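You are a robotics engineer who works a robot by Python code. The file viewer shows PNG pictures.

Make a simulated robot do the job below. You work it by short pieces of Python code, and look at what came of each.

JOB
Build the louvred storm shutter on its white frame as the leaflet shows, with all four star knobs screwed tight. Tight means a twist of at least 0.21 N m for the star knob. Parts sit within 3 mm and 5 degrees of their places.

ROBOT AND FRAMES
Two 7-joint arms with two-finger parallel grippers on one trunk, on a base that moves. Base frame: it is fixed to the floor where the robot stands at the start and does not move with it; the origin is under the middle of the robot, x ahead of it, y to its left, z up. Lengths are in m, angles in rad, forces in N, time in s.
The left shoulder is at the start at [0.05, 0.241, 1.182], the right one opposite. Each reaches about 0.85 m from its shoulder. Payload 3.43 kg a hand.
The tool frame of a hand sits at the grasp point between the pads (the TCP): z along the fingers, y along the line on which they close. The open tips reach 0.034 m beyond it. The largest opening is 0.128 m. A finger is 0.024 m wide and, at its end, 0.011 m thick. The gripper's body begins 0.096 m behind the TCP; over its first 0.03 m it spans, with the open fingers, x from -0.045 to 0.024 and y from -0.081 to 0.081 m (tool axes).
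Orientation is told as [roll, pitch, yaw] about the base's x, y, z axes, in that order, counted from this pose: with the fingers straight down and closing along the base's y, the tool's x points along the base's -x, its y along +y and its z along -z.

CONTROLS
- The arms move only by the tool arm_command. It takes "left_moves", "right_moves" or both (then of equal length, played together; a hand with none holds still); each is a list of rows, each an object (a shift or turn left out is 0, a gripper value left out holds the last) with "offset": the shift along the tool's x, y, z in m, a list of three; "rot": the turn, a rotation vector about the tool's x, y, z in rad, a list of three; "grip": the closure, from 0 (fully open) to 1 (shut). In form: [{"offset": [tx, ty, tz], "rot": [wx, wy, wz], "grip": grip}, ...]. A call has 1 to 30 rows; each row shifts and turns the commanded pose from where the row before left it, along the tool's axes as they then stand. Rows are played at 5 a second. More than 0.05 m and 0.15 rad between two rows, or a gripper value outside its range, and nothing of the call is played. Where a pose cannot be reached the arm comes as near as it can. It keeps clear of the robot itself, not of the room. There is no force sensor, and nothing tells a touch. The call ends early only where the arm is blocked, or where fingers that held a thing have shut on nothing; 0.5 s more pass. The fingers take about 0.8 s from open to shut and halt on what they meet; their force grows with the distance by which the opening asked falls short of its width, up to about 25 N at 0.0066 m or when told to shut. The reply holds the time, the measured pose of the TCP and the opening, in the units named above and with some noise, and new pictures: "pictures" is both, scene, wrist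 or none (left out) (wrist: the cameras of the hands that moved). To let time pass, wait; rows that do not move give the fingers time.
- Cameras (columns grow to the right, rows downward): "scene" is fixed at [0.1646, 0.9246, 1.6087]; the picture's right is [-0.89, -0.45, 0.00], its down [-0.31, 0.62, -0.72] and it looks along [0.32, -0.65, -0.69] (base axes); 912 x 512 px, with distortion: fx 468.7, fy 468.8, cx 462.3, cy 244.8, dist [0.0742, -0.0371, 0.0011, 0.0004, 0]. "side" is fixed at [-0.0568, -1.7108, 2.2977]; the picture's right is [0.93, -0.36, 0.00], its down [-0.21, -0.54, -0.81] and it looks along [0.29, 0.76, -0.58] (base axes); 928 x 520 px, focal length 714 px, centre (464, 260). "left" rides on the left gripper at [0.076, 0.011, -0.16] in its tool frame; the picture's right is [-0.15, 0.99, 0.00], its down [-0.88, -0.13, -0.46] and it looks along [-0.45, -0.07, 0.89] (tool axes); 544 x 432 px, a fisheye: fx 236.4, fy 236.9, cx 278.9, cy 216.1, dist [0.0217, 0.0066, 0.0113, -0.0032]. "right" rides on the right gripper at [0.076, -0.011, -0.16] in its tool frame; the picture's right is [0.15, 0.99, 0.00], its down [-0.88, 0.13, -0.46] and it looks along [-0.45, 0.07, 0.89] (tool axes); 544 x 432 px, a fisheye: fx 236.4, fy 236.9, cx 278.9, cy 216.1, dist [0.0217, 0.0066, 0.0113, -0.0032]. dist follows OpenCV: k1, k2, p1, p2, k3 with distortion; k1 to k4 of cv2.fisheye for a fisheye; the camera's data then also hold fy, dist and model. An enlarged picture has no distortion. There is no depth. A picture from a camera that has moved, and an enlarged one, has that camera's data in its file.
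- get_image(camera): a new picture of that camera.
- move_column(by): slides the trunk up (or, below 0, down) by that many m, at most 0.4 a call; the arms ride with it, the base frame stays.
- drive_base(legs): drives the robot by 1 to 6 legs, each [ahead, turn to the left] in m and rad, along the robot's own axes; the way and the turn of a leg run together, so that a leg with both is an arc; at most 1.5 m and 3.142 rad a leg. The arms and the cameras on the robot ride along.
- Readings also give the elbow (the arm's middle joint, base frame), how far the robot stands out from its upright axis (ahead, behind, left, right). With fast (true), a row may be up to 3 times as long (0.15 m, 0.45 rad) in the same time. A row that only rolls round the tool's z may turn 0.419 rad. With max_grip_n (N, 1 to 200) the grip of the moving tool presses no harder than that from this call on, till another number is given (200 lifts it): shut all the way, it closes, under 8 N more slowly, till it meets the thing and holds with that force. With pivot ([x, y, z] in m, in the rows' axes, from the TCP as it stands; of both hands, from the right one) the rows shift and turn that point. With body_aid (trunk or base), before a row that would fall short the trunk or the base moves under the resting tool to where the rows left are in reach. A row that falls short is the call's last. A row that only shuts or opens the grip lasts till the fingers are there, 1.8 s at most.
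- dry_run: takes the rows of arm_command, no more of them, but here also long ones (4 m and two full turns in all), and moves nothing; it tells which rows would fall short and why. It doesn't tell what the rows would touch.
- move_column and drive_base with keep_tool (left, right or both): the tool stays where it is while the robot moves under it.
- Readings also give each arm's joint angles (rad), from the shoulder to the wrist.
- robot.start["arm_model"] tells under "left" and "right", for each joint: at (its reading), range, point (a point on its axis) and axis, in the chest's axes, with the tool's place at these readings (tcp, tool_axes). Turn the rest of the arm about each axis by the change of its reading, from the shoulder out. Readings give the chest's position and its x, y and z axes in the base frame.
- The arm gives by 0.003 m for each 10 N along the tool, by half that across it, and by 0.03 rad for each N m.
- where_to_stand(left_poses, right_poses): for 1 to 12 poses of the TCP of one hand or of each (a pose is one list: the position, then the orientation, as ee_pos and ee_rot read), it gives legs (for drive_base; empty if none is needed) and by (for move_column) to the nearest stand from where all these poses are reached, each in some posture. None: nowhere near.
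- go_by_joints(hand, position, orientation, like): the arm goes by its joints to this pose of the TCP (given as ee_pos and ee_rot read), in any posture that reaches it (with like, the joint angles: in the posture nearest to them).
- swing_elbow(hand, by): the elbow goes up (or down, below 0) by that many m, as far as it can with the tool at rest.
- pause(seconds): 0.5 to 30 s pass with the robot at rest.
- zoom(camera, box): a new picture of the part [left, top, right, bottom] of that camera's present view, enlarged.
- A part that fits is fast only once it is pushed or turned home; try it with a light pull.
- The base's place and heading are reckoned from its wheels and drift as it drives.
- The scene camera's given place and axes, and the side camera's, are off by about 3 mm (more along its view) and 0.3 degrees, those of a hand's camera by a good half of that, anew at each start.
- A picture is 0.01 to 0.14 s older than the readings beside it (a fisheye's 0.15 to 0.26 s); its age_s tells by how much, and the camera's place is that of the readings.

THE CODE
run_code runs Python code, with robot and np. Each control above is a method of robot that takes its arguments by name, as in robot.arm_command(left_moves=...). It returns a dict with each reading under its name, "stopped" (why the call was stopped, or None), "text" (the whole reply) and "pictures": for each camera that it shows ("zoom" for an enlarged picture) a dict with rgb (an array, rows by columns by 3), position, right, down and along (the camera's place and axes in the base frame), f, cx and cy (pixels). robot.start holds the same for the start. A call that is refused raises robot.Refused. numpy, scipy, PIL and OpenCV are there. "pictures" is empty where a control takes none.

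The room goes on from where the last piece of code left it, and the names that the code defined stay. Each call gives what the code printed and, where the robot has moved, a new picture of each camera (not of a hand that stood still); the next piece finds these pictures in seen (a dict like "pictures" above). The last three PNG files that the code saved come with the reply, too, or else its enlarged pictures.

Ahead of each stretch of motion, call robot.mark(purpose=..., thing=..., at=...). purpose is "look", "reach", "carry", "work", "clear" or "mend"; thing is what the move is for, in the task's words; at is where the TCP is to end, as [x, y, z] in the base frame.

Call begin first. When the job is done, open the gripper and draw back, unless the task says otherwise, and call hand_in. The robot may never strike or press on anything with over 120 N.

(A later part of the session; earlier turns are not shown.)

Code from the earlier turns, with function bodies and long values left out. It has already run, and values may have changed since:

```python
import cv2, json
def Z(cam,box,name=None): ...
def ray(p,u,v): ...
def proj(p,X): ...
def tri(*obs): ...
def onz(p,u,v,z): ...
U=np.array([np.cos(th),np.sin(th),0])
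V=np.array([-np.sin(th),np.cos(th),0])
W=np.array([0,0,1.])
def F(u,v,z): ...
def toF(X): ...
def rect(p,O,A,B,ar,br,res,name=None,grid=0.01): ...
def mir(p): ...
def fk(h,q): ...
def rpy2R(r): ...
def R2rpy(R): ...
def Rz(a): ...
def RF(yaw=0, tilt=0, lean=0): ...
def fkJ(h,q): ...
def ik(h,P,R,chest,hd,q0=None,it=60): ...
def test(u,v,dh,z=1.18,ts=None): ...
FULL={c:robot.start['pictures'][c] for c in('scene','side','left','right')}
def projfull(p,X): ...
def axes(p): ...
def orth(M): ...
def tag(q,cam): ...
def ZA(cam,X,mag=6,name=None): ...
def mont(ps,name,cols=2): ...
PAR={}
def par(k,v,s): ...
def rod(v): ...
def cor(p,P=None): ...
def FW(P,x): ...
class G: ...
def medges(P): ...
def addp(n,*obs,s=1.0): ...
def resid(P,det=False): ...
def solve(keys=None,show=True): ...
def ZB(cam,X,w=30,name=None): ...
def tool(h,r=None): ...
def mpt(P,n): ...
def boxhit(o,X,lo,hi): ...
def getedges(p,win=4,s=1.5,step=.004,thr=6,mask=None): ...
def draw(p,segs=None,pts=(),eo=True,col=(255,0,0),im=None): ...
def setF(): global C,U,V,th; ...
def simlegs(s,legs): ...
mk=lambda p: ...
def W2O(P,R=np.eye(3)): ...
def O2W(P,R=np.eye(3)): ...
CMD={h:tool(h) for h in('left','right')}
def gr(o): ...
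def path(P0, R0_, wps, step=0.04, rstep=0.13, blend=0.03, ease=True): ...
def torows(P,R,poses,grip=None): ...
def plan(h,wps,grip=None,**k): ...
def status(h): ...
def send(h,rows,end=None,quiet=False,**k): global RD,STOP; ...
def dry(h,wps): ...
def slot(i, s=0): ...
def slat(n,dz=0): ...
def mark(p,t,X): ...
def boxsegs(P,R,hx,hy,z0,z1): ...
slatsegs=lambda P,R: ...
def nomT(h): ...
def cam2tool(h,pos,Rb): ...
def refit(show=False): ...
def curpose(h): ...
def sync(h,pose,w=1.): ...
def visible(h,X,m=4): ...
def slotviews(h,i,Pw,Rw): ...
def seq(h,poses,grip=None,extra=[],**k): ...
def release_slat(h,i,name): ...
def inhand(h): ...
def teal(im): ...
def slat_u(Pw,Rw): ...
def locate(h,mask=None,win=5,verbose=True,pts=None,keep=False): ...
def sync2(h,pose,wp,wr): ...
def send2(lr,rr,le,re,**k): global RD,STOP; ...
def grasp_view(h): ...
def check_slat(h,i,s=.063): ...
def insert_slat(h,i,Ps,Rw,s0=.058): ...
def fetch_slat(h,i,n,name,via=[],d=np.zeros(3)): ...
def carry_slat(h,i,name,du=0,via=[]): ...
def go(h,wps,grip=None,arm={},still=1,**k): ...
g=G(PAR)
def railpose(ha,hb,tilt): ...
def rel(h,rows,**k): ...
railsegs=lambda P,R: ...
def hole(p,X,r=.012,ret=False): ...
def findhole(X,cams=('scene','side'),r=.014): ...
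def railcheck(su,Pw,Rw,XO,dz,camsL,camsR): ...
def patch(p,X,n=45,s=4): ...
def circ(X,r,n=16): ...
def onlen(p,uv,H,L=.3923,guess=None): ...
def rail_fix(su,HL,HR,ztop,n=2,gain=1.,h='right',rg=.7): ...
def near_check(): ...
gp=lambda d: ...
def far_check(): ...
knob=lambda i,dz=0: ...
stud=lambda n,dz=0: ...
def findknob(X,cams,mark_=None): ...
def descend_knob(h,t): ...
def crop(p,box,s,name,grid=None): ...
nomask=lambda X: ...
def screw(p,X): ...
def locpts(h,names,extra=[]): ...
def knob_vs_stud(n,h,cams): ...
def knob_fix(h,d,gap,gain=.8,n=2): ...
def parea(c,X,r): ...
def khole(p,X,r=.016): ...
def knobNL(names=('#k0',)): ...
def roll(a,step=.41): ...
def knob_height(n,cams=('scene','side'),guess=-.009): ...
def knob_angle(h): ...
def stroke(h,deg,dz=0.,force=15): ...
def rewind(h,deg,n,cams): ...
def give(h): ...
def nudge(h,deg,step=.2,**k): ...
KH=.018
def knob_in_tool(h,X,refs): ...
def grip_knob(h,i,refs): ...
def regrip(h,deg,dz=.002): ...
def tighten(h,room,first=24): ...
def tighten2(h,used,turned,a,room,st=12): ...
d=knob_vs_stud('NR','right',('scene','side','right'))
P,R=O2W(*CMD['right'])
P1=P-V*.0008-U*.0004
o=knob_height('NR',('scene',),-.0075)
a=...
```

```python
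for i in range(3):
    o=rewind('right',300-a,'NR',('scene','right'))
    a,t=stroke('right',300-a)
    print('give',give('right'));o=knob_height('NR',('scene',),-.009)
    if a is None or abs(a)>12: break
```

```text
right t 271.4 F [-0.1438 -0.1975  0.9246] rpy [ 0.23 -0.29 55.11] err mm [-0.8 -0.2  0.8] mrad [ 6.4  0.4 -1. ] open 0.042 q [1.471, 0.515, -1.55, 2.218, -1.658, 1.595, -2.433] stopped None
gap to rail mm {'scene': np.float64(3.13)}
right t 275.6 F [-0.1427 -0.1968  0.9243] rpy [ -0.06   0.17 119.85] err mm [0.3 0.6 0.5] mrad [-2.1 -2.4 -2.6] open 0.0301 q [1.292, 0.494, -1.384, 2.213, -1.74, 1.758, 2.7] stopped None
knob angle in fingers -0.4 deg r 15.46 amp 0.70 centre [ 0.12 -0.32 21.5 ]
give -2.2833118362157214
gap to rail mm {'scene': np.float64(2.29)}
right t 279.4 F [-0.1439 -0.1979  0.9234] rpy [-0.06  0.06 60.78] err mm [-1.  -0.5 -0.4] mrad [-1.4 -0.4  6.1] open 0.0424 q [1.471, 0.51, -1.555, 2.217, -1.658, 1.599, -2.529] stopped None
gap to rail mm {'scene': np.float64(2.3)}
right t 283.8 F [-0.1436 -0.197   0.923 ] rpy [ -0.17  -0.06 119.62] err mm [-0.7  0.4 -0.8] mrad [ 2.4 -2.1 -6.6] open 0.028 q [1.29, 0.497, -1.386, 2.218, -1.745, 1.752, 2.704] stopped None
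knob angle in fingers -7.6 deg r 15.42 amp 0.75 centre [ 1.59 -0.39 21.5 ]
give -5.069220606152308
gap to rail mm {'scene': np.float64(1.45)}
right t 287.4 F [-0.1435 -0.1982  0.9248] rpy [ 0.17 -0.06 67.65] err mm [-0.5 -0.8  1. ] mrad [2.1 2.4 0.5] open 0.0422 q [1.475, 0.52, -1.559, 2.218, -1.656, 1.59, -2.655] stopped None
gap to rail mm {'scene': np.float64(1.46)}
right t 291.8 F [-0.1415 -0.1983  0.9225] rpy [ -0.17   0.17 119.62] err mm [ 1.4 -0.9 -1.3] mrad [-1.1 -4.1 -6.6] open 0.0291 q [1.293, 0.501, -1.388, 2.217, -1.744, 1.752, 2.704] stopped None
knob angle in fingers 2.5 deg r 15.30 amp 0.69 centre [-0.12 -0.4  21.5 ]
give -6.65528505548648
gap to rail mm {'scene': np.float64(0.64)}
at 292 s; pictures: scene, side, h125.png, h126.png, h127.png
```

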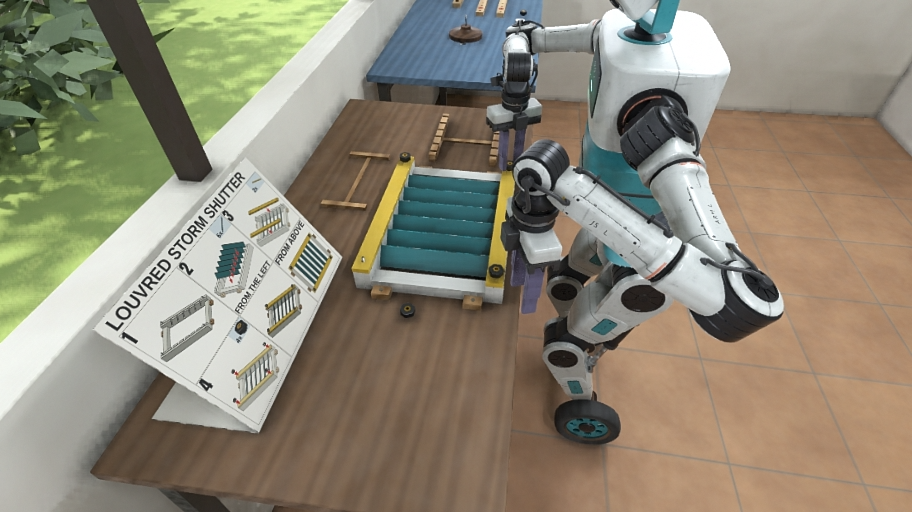

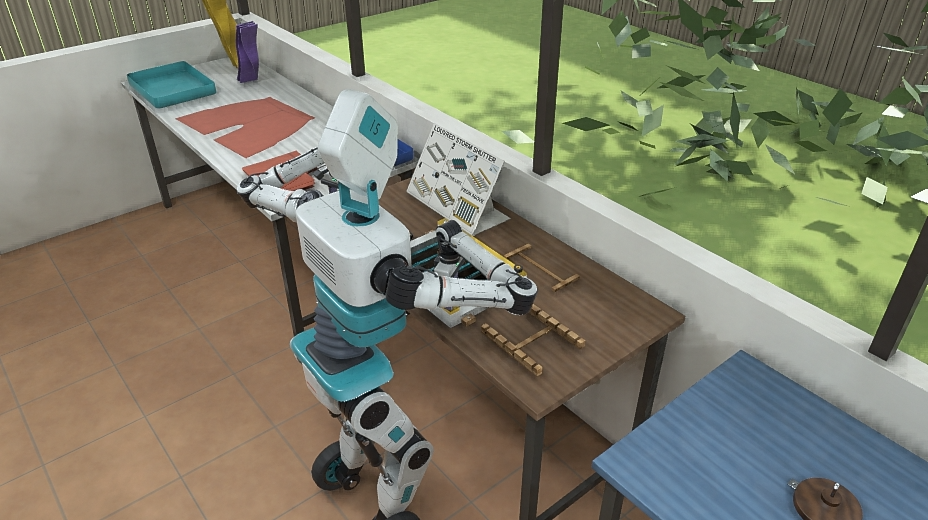

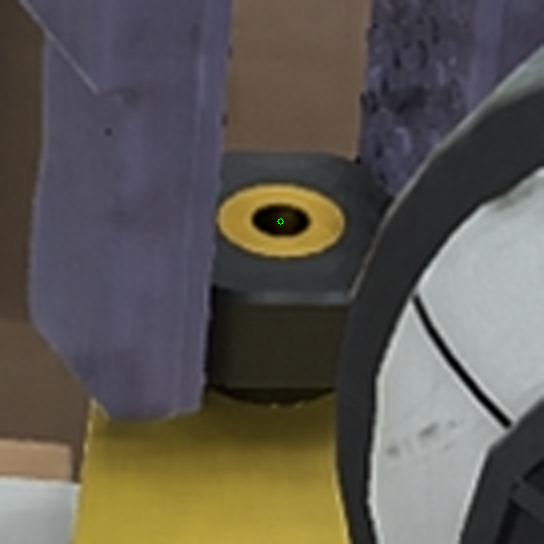

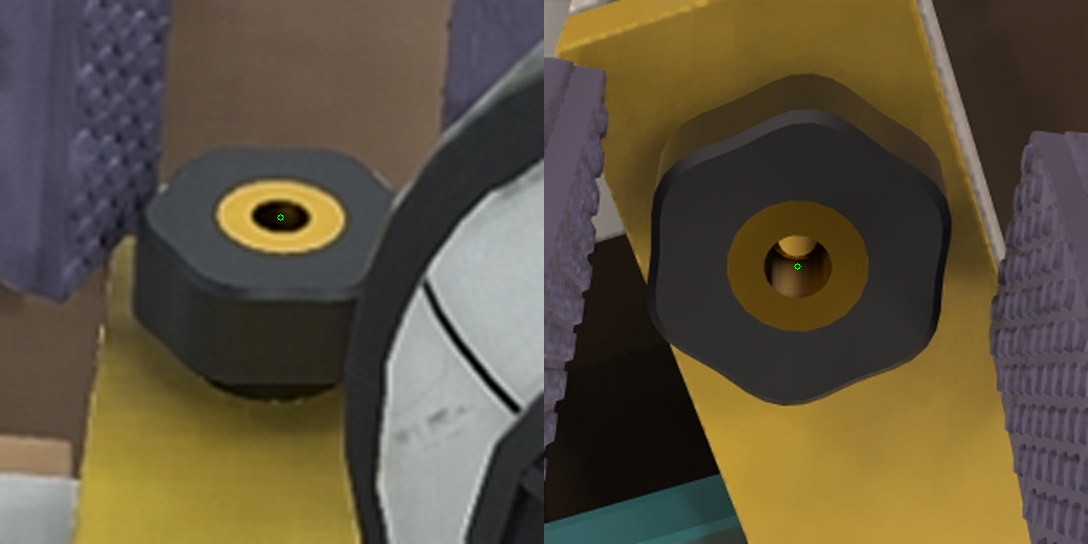

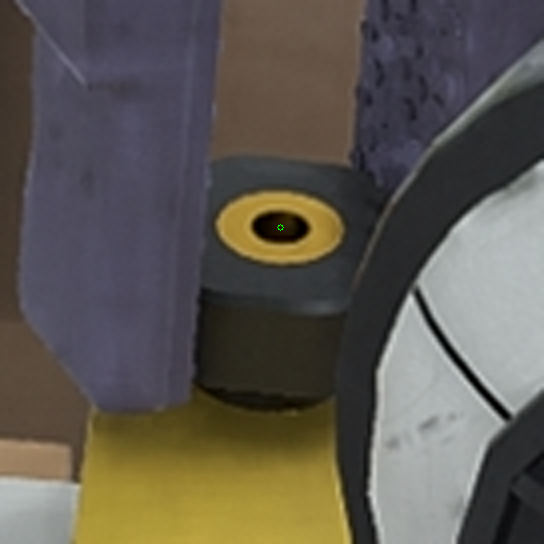

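```python
a,t=regrip('right',300-a,.0015)
rel('right',roll(np.radians(215),.38));a2,t=knob_angle('right');print(give('right'))
a,gv,used,turned=tighten2('right',215,215+a2-a,a2,303,14)
o=knob_height('NR',('scene','side','right'),-.011)
```

```text
right t 296.6 F [-0.1429 -0.198   0.9248] rpy [-0.11  0.17 57.51] err mm [ 0.1 -0.6  2.5] mrad [-3.6 -0.1  0.8] open 0.03 q [1.491, 0.511, -1.571, 2.215, -1.651, 1.585, -2.473] stopped None
knob angle in fingers 0.8 deg r 15.22 amp 0.73 centre [-0.22 -0.43 21.5 ]
right t 299.2 F [-0.1413 -0.1962  0.9227] rpy [   0.      0.46 -157.75] err mm [1.6 1.2 0.4] mrad [ 3.1 -7.4 -3.8] open 0.03 q [1.356, 0.504, -1.443, 2.217, -1.716, 1.698, 1.271] stopped None
knob angle in fingers 0.8 deg r 15.44 amp 0.71 centre [-0.11 -0.42 21.5 ]
-3.4386990955317223
right t 300.0 F [-0.1413 -0.1964  0.9227] rpy [  -0.06    0.52 -171.73] err mm [1.6 1.  0.4] mrad [ 2.3 -8.7 -3.4] open 0.03 q [1.344, 0.504, -1.431, 2.217, -1.723, 1.71, 1.513] stopped None
knob angle in fingers 0.4 deg r 15.46 amp 0.69 centre [-0.09 -0.41 21.5 ]
   give mrad -3.4
   used 229 step turned 13.6 total 228.6
right t 300.7 F [-0.1413 -0.1967  0.9226] rpy [  0.     0.57 174.46] err mm [1.6 0.7 0.3] mrad [ -0.9 -10.   -0.1] open 0.03 q [1.332, 0.499, -1.421, 2.215, -1.728, 1.724, 1.754] stopped None
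knob angle in fingers 0.9 deg r 15.48 amp 0.60 centre [-0.1 -0.4 21.5]
   give mrad 0.2
   used 243 step turned 14.5 total 243.1
right t 301.6 F [-0.1432 -0.1964  0.9238] rpy [  0.    -0.17 160.7 ] err mm [-0.2  1.   1.5] mrad [1.  2.8 4.1] open 0.0296 q [1.318, 0.499, -1.407, 2.211, -1.723, 1.735, 1.991] stopped None
knob angle in fingers -7.9 deg r 15.38 amp 0.62 centre [ 2.06 -0.59 21.5 ]
   give mrad 3.5
   used 257 step turned 5.2 total 248.3
right t 302.5 F [-0.1429 -0.1965  0.9235] rpy [ -0.29   0.   146.72] err mm [0.  0.9 1.2] mrad [ 4.2 -2.7  4.4] open 0.0279 q [1.321, 0.501, -1.414, 2.215, -1.728, 1.726, 2.234] stopped None
knob angle in fingers -21.2 deg r 15.41 amp 0.65 centre [ 1.56 -0.4  21.5 ]
   give mrad 5.7
   used 271 step turned 0.8 total 249.0
gap to rail mm {}
at 302 s; pictures: scene, right, side, h133.png
```

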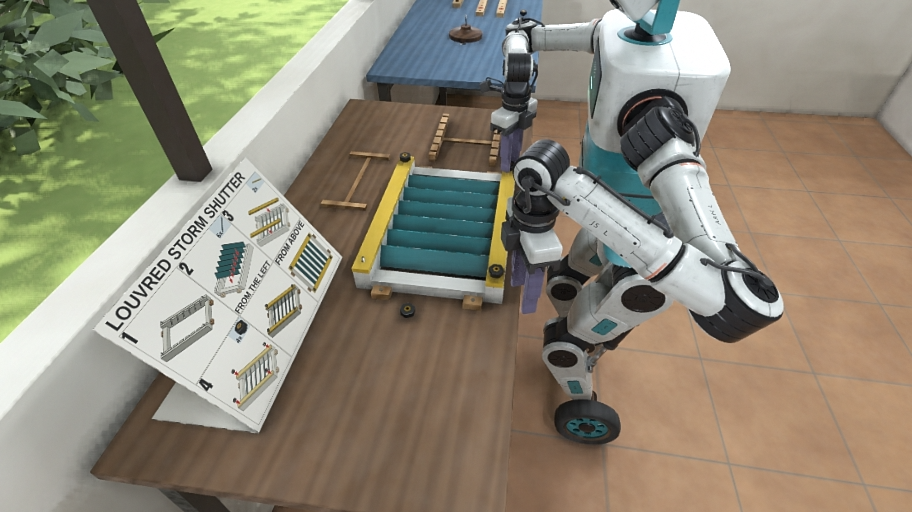

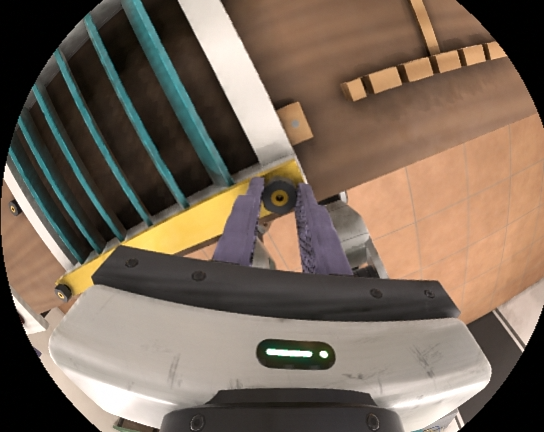

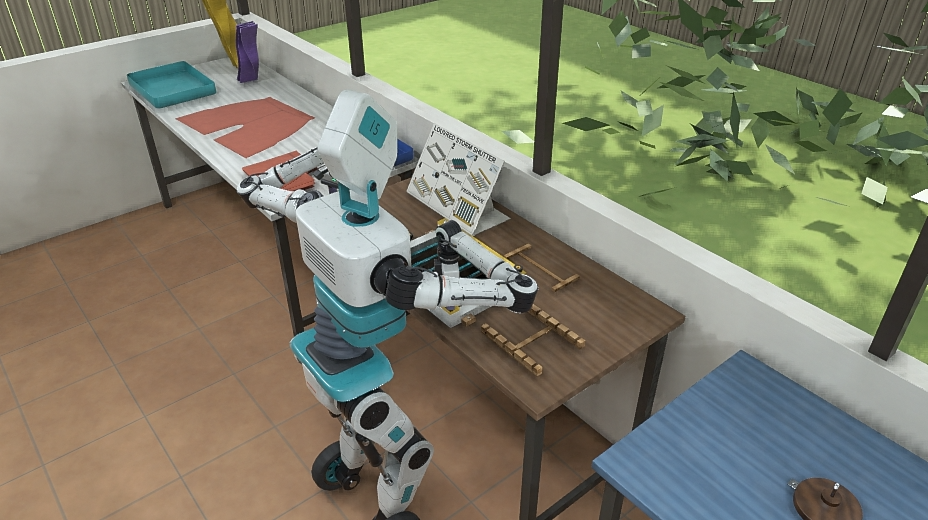

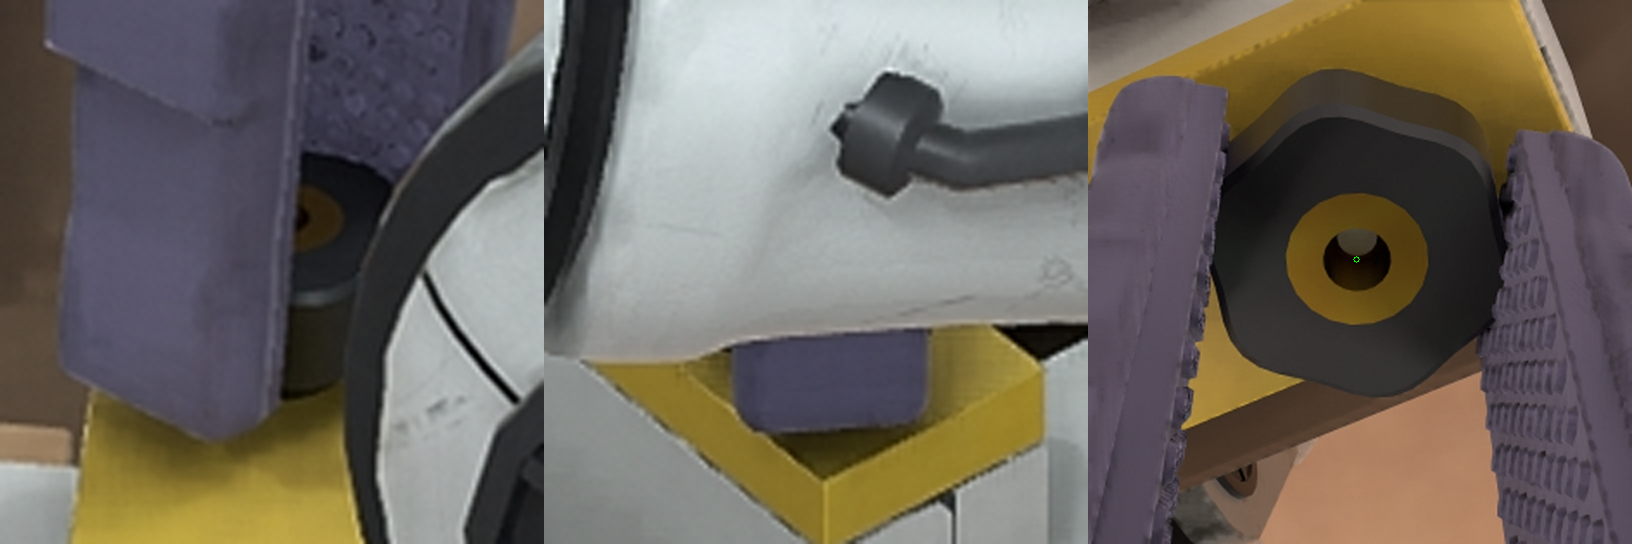

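```python
def tighten3(h,used,turned,a,steps):
    for st in steps:
        a2,gv=nudge(h,st);used+=st;sl=(a2-a+30+st/2)%60-30-st/2;a=a2;turned+=st+sl;print('   used',used,'step turned %.1f total %.1f'%(st+sl,turned))
    return a,gv,used,turned
a,gv,used,turned=tighten3('right',used,turned,a,[11,11,10])
o=knob_height('NR',('scene','side','right'),-.011)
```

```text
right t 303.1 F [-0.1431 -0.1964  0.9234] rpy [ -0.46  -0.11 136.3 ] err mm [-0.2  1.   1.1] mrad [ 7.2 -4.1 14.4] open 0.0279 q [1.309, 0.503, -1.403, 2.22, -1.737, 1.733, 2.419] stopped None
knob angle in fingers -21.4 deg r 15.42 amp 0.72 centre [ 1.68 -0.5  21.5 ]
   give mrad 14.0
   used 282 step turned 10.7 total 259.7
right t 303.6 F [-0.1429 -0.1962  0.9234] rpy [ -0.11   0.   125.58] err mm [0.  1.2 1.1] mrad [ 1.2 -1.6 19.4] open 0.0278 q [1.299, 0.496, -1.393, 2.215, -1.738, 1.747, 2.601] stopped None
knob angle in fingers -22.7 deg r 15.34 amp 0.75 centre [ 1.73 -0.43 21.5 ]
   give mrad 19.4
   used 293 step turned 9.7 total 269.4
right t 304.1 F [-0.1431 -0.1959  0.9234] rpy [ -0.46  -0.17 115.44] err mm [-0.2  1.5  1.1] mrad [ 6.1 -6.  16.9] open 0.0291 q [1.288, 0.497, -1.382, 2.22, -1.745, 1.754, 2.777] stopped None
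knob angle in fingers -27.1 deg r 15.30 amp 0.71 centre [ 2.09 -0.5  21.5 ]
   give mrad 17.7
   used 303 step turned 5.6 total 275.0
gap to rail mm {'scene': np.float64(-0.01)}
at 304 s; pictures: scene, right, side, h136.png
```

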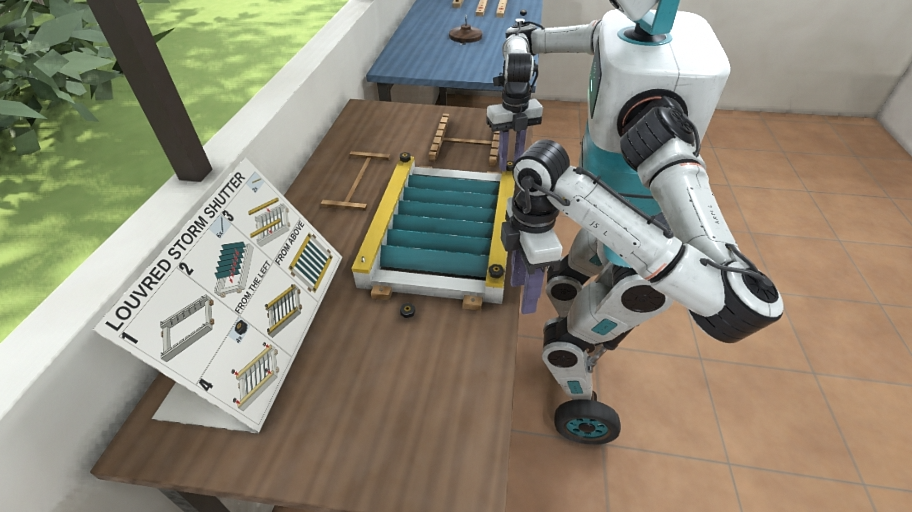

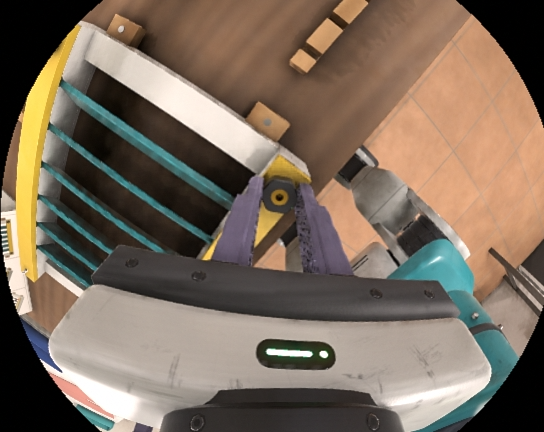

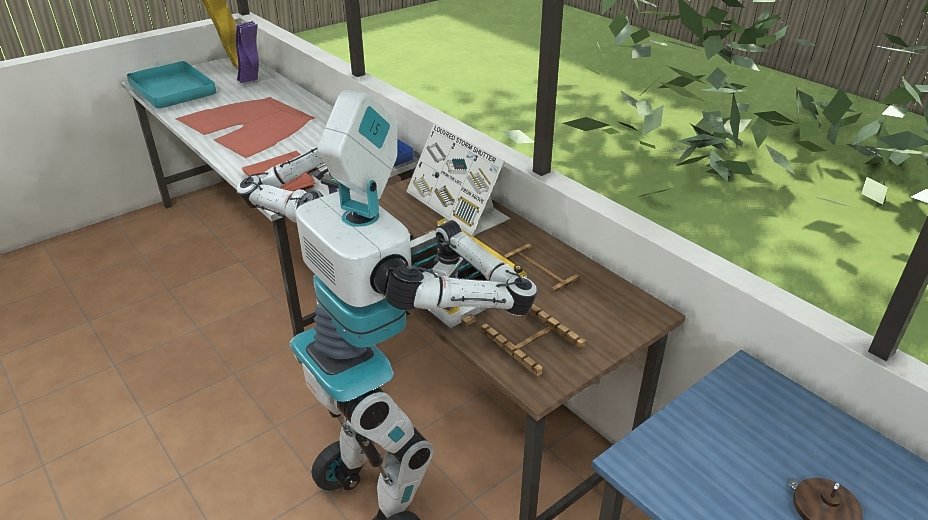

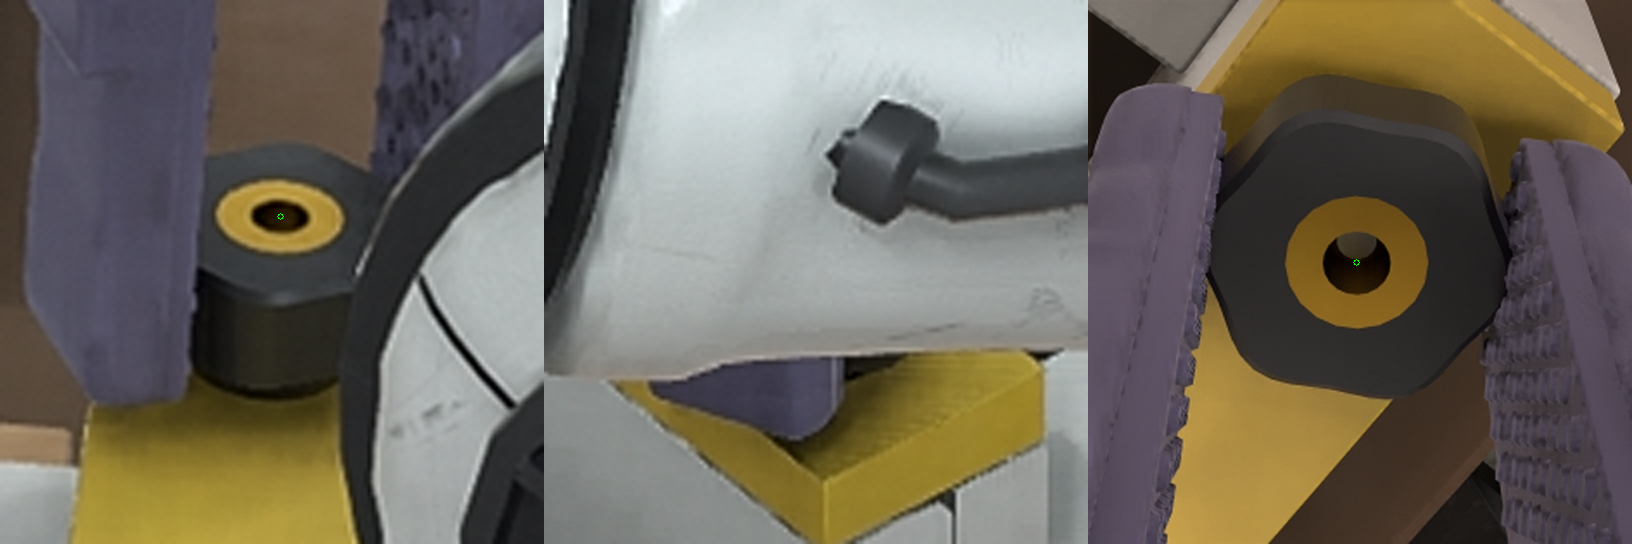

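```python
PAR['#kNR']=stud('NR')*[1,1,0]+W*(g.zt+.012+KH-.00005)
P_,R_=O2W(*CMD['right'])
wpr=[(P_+W*.06,R_),(F(-.2,-.46,1.01),RF(160))]
r=dry('right',wpr)
status('left');print(toF(np.array([0.1646,0.9246,1.6087])),toF(PAR['#scFL']),toF(PAR['#k0']))
wpl=[(knob(0,.09),RF(87)),(knob(0,.022),RF(87))]
r=dry('left',wpl+[(knob(0),RF(87)),(knob(0,.1),RF(87)),(stud('FL',.03),RF(128)),(stud('FL',-.01),RF(128)),(stud('FL',-.01),RF(-20)),(stud('FL',-.01),RF(-180))])
p=ZA('scene',PAR['#k0']);mont([draw(p,[],[PAR['#k0']])],'k0.png',1)
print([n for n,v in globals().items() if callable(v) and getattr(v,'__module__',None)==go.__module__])
```

```text
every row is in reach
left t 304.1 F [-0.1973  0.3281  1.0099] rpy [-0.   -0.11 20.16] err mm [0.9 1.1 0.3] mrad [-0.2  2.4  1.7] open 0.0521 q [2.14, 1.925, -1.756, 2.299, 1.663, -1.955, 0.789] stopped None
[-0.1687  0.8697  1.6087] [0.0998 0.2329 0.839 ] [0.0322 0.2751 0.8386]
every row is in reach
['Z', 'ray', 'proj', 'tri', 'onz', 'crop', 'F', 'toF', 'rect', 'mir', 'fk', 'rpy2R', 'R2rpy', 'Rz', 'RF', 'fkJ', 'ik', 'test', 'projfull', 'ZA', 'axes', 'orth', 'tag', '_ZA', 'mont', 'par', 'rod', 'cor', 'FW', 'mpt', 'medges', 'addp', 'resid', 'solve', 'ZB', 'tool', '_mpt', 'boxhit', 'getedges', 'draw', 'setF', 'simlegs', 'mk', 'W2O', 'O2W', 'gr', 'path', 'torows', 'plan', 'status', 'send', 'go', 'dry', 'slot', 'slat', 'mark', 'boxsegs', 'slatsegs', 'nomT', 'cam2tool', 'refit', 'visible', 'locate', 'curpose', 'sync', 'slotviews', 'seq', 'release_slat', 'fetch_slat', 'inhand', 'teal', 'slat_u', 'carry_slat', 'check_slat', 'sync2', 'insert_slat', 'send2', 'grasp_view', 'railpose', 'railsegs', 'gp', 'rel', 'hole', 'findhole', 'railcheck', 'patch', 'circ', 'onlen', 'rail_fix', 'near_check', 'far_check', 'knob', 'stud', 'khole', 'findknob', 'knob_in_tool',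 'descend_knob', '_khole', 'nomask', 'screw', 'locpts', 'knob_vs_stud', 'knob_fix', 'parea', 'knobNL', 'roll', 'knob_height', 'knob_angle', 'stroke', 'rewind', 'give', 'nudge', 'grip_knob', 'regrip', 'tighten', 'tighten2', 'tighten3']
at 304 s; pictures: scene, side, k0.png
```

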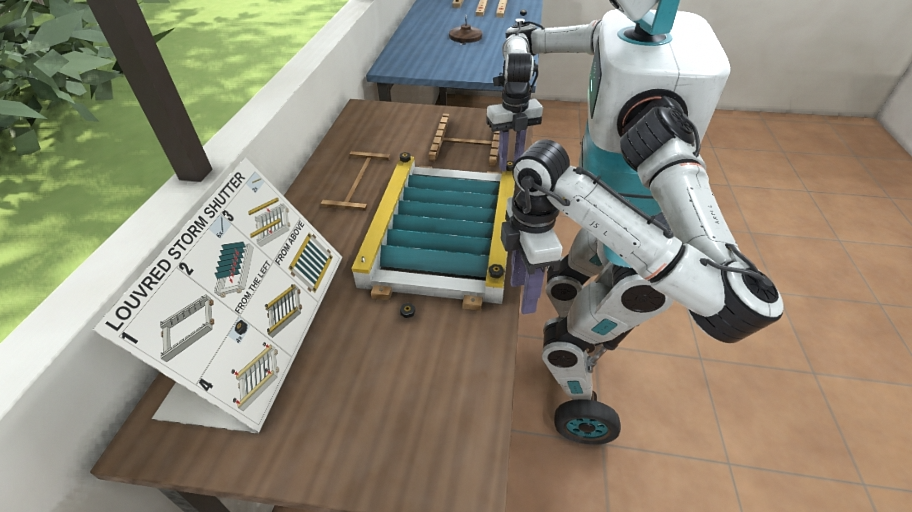

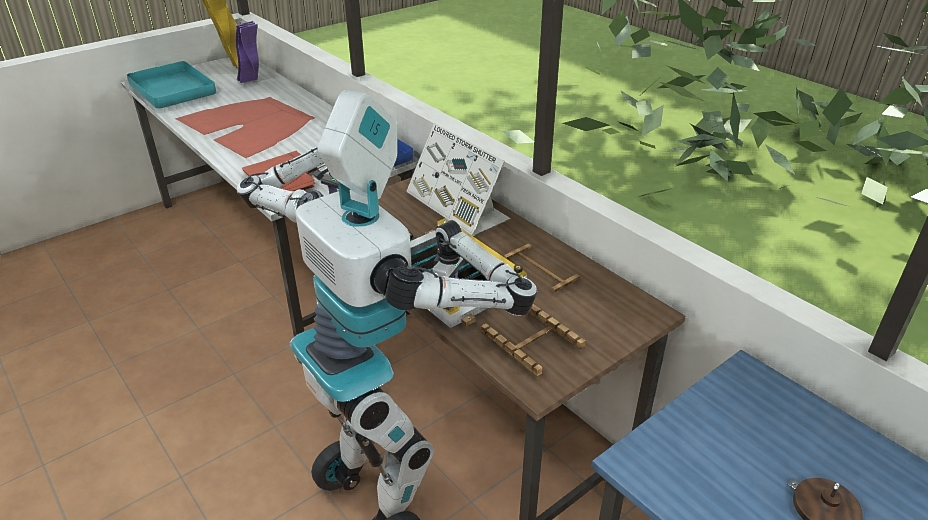

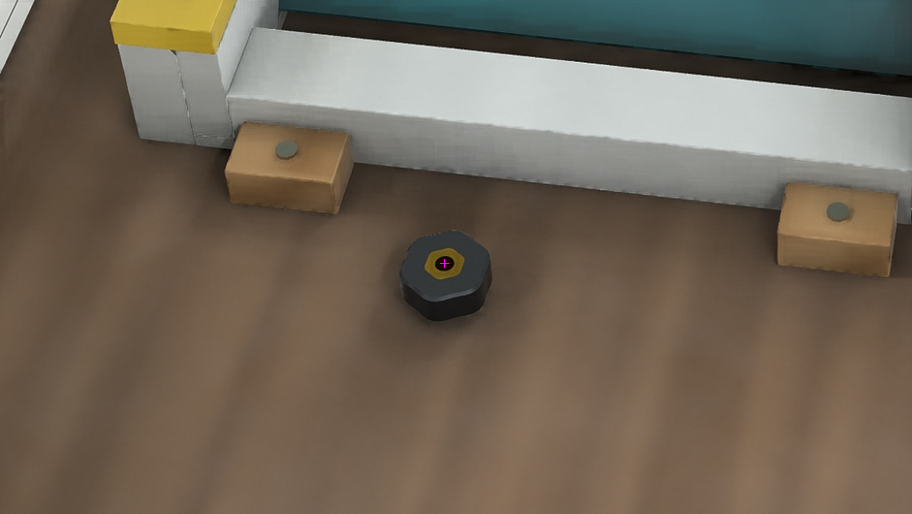

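```python
def top(p,X,half=.022,n=440):
    s=np.linspace(half,-half,n);P=X+s[:,None,None]*U+s[None,:,None]*V;q=proj(cor(p),P).astype(np.float32)
    return cv2.remap(p['rgb'],q[...,0],q[...,1],cv2.INTER_CUBIC)
ims=[];ims2=[]
for n in('#k0','#kNL','#kFR'):
    p=ZA('scene',PAR[n]);ims.append(cv2.resize(top(p,PAR[n]),(544,544)));ims2.append(patch(p,PAR[n]-W*.008,68,4)['rgb'])
mont(ims+ims2,'cmp.png',3)
```

```text
at 304 s; pictures: cmp.png
```

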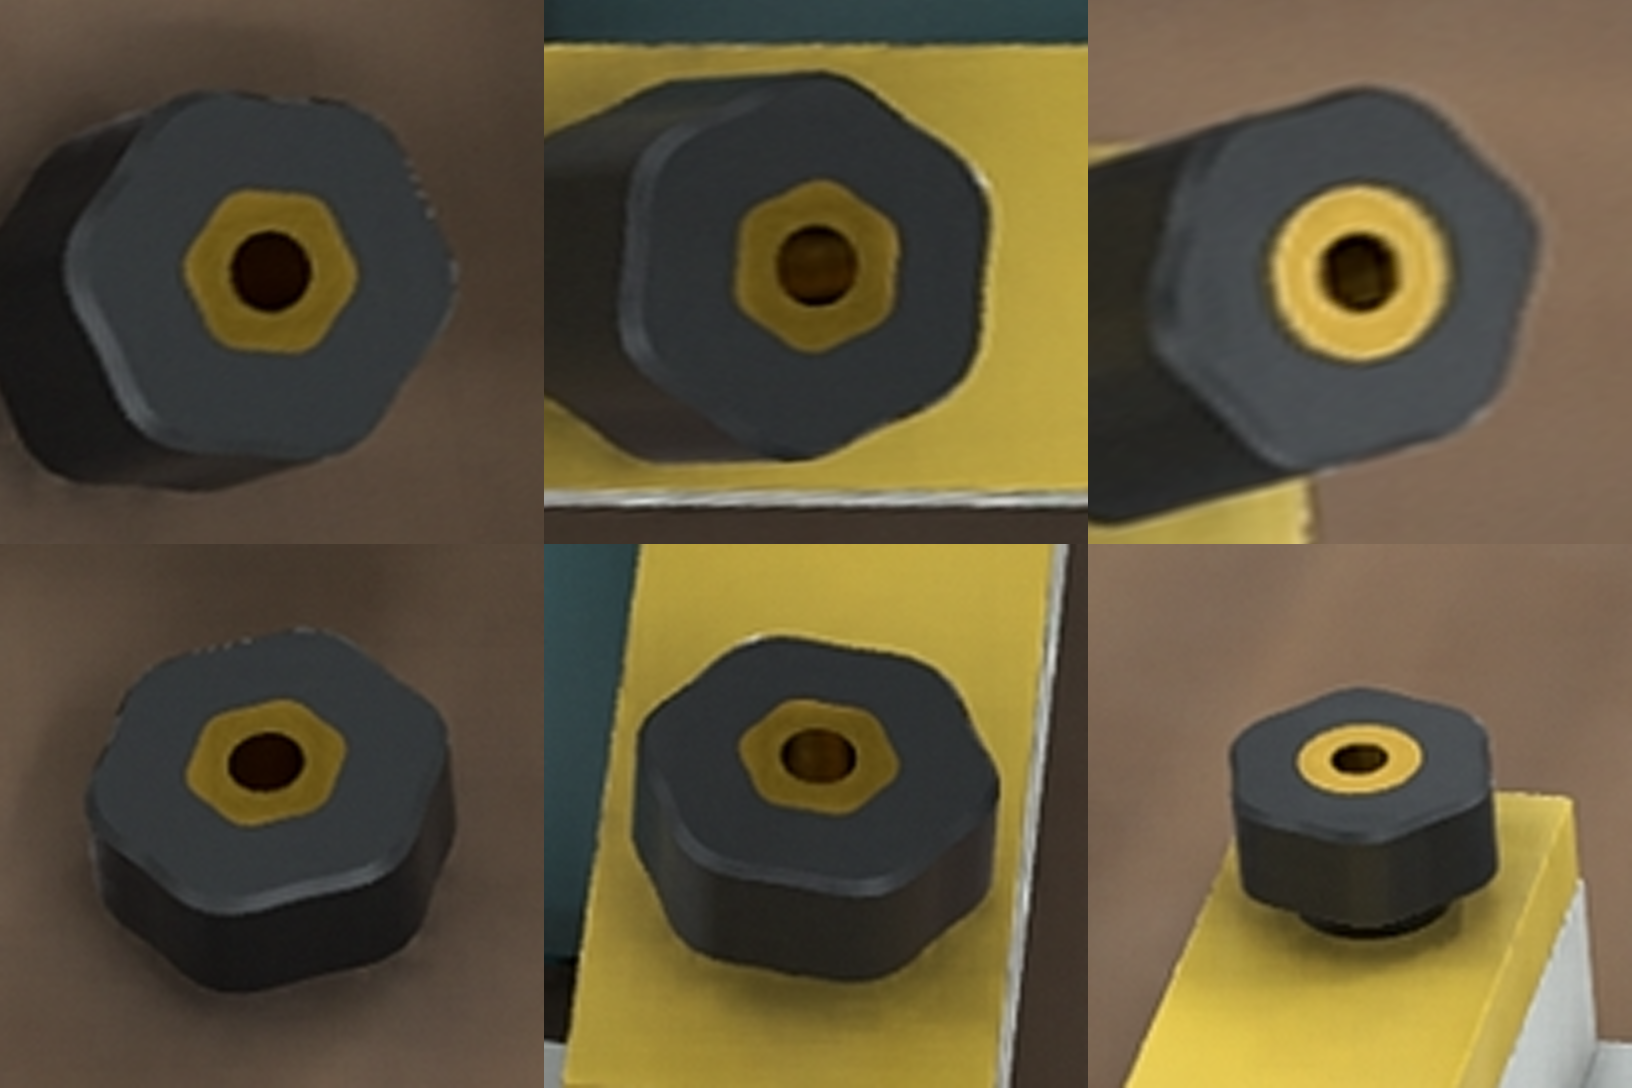

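```python
a_=Z('scene',[190,300,300,420]);b_=Z('scene',[255,225,345,345])
inhand('left');print(visible('left',PAR['#kNL']),visible('left',PAR['#k0']))
ims=[]
for n in('#kNL','#k0'):
    ims.append(cv2.resize(ZB('right',W2O(PAR[n])[0],12)['rgb'],(544,544)))
ims.append(cv2.resize(FULL['left']['rgb'],(544,544)))
mont([a_['rgb']],'l1.png',1);mont([b_['rgb']],'l2.png',1);mont(ims,'l3.png',3)
```

```text
True False
at 304 s; pictures: l1.png, l2.png, l3.png
```

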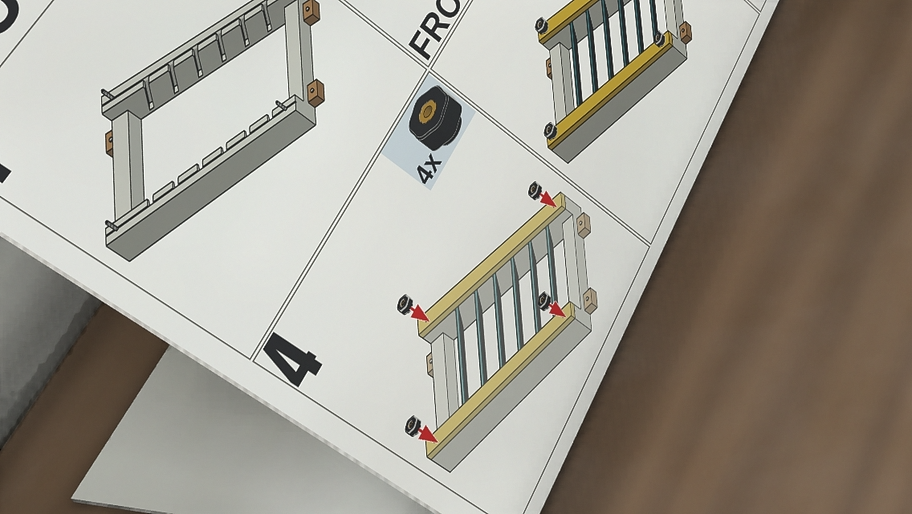

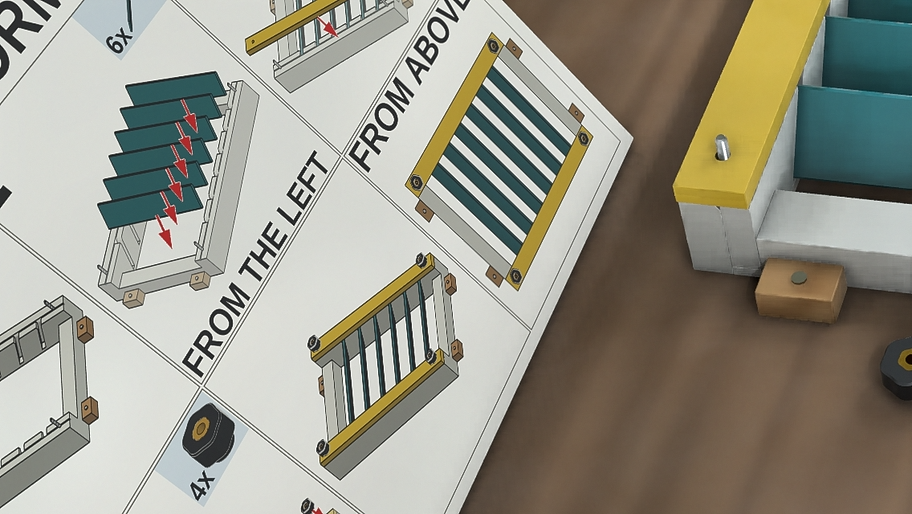

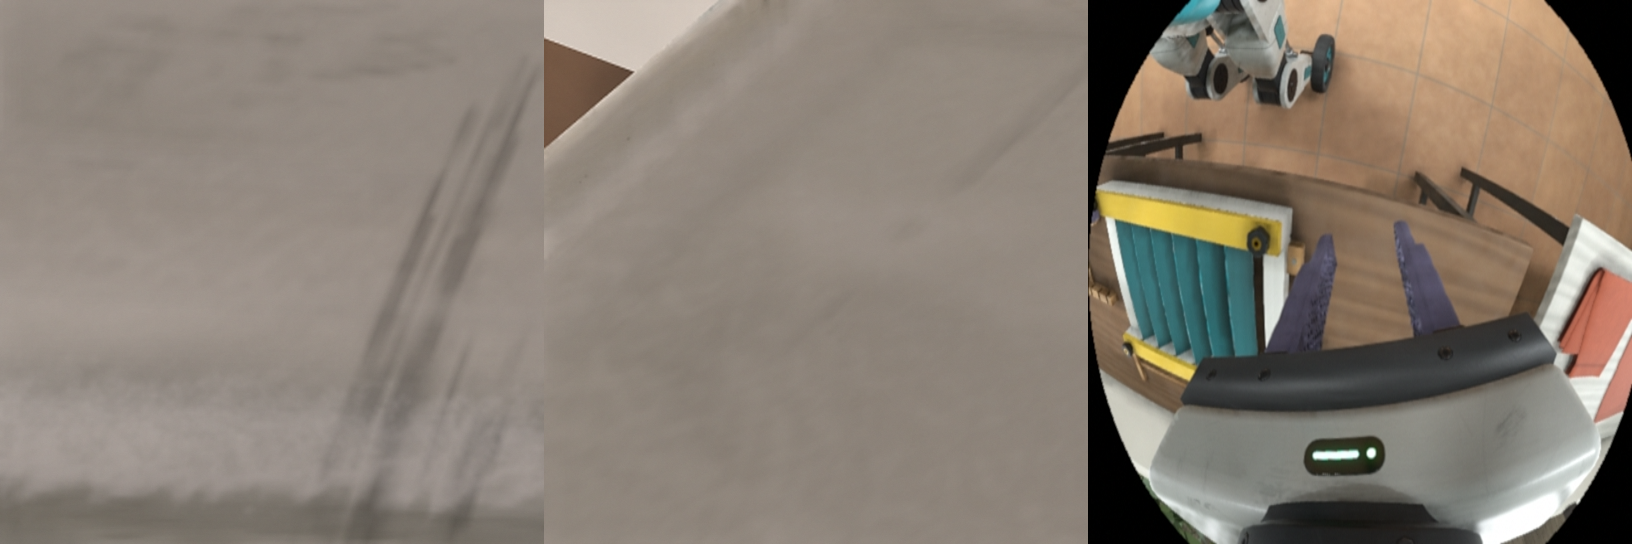

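```python
b_=Z('scene',[282,228,340,296]);im=b_['rgb'];print(im.shape)
mont([im],'l2.png',1)
c_=ZB('left',W2O(PAR['#kNL'])[0],20);mont([c_['rgb']],'l3.png',1)
ims=[]
for (x,y) in[(309,235),(330,258),(314,289),(291,268)]:
    q=Z('scene',[x-8,y-5,x+8,y+5])['rgb'];ims.append(cv2.resize(q,(684,386)))
mont(ims,'l1.png',2)
```

```text
(514, 912, 3)
at 304 s; pictures: l2.png, l3.png, l1.png
```

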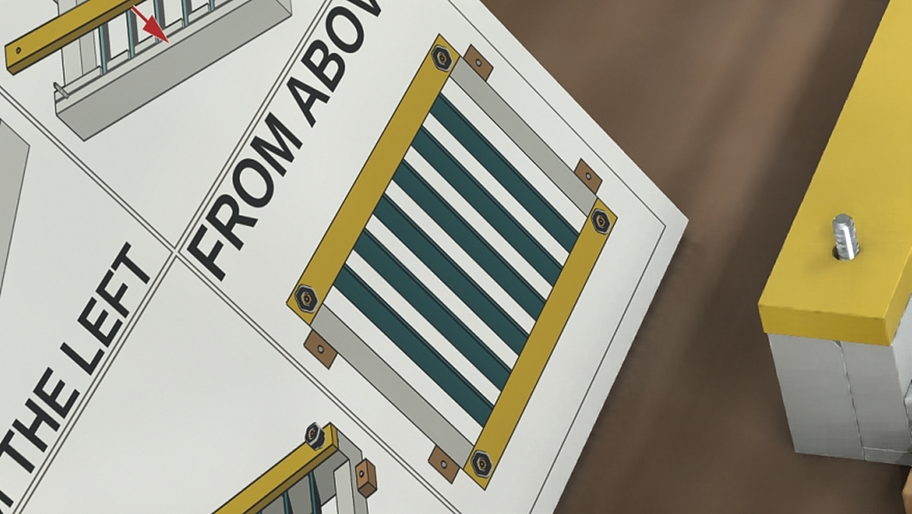

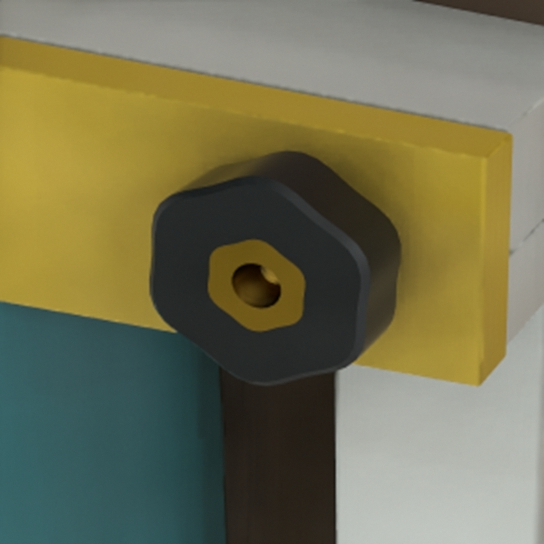

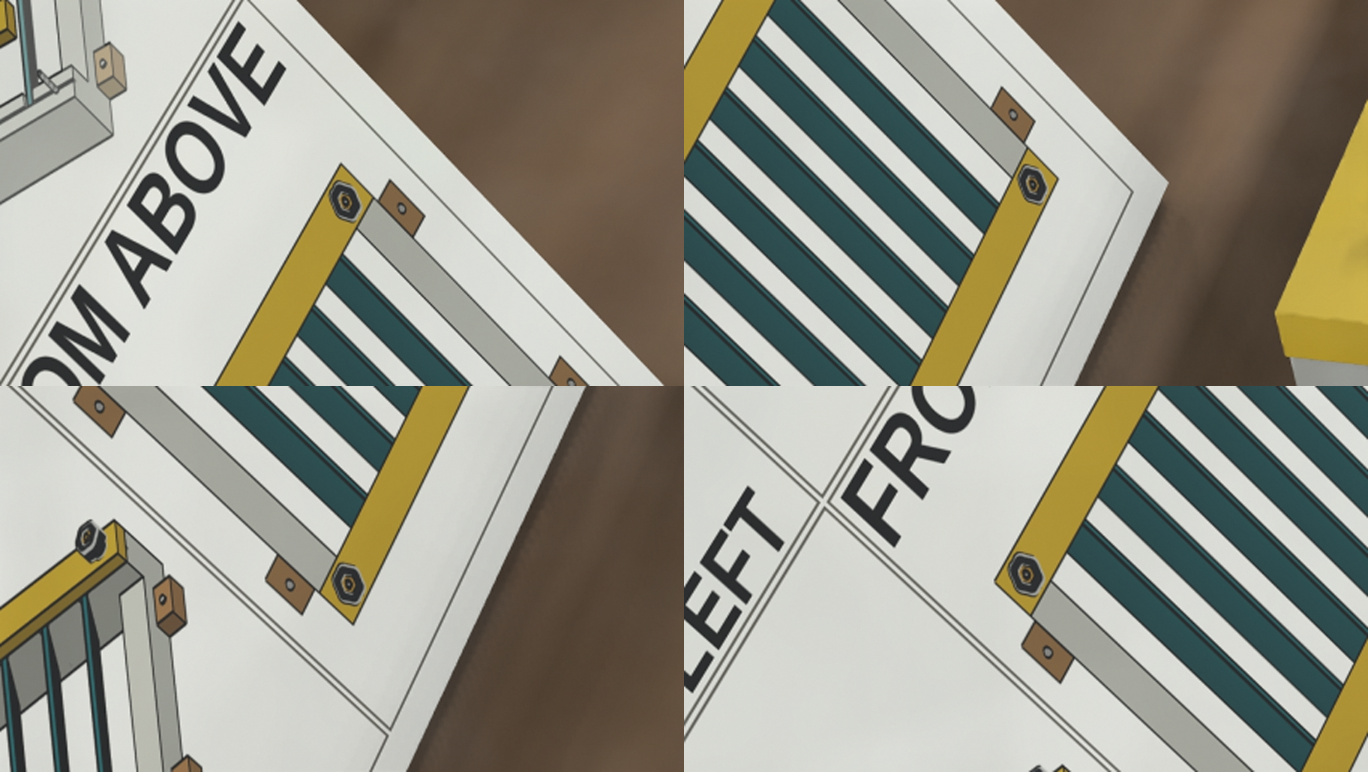

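```python
mark('clear','third star knob',wpr[-1][0])
rel('right',[dict(grip=gr(.046)),dict(offset=[0,0,-.008]),dict(offset=[0,0,-.017])])
go('right',wpr,step=.04,still=0)
mark('reach','fourth star knob',knob(0))
go('left',wpl,grip=gr(.0435),step=.04,still=2,arm=dict(max_grip_n=200))
t,Pw,Rw=knob_in_tool('left',PAR['#k0'],['#k0','#scNL','#scFL','#kNL'])
```

```text
right t 305.3 F [-0.1441 -0.196   0.9484] rpy [  0.11   0.17 114.58] err mm [-1.2  1.4  1.1] mrad [-3.6  0.6  1.9] open 0.0463 q [1.396, 0.489, -1.391, 2.215, -1.635, 1.744, 2.82] stopped None
right t 307.5 F [-0.1994 -0.4617  1.0115] rpy [  0.11  -0.17 160.02] err mm [ 0.6 -1.7  1.5] mrad [-0.9  3.5  0.3] open 0.0463 q [1.412, 1.621, -1.122, 2.454, -1.337, 1.749, 1.175] stopped None
left t 310.7 F [0.0345 0.2741 0.8828] rpy [ 0.06 -0.17 86.91] err mm [ 2.3 -0.9  0.7] mrad [ 3.   0.9 -1.6] open 0.0431 q [1.686, 1.114, -1.922, 1.585, 1.618, -1.325, 2.004] stopped None
locpts ['#k0', '#scFL', '#kNL'] [ 1.9 -0.1  1.7 -0.3  0.3  1.7] [-1.9  2.9  1.8 -2.4  0.  -1.1]
knob in tool mm [ 0.4891  1.01   44.6631] vs model [-0.2867 -0.2366  0.    ] ['left', 'scene']
at 311 s; pictures: scene, right, left, side, h139.png
```

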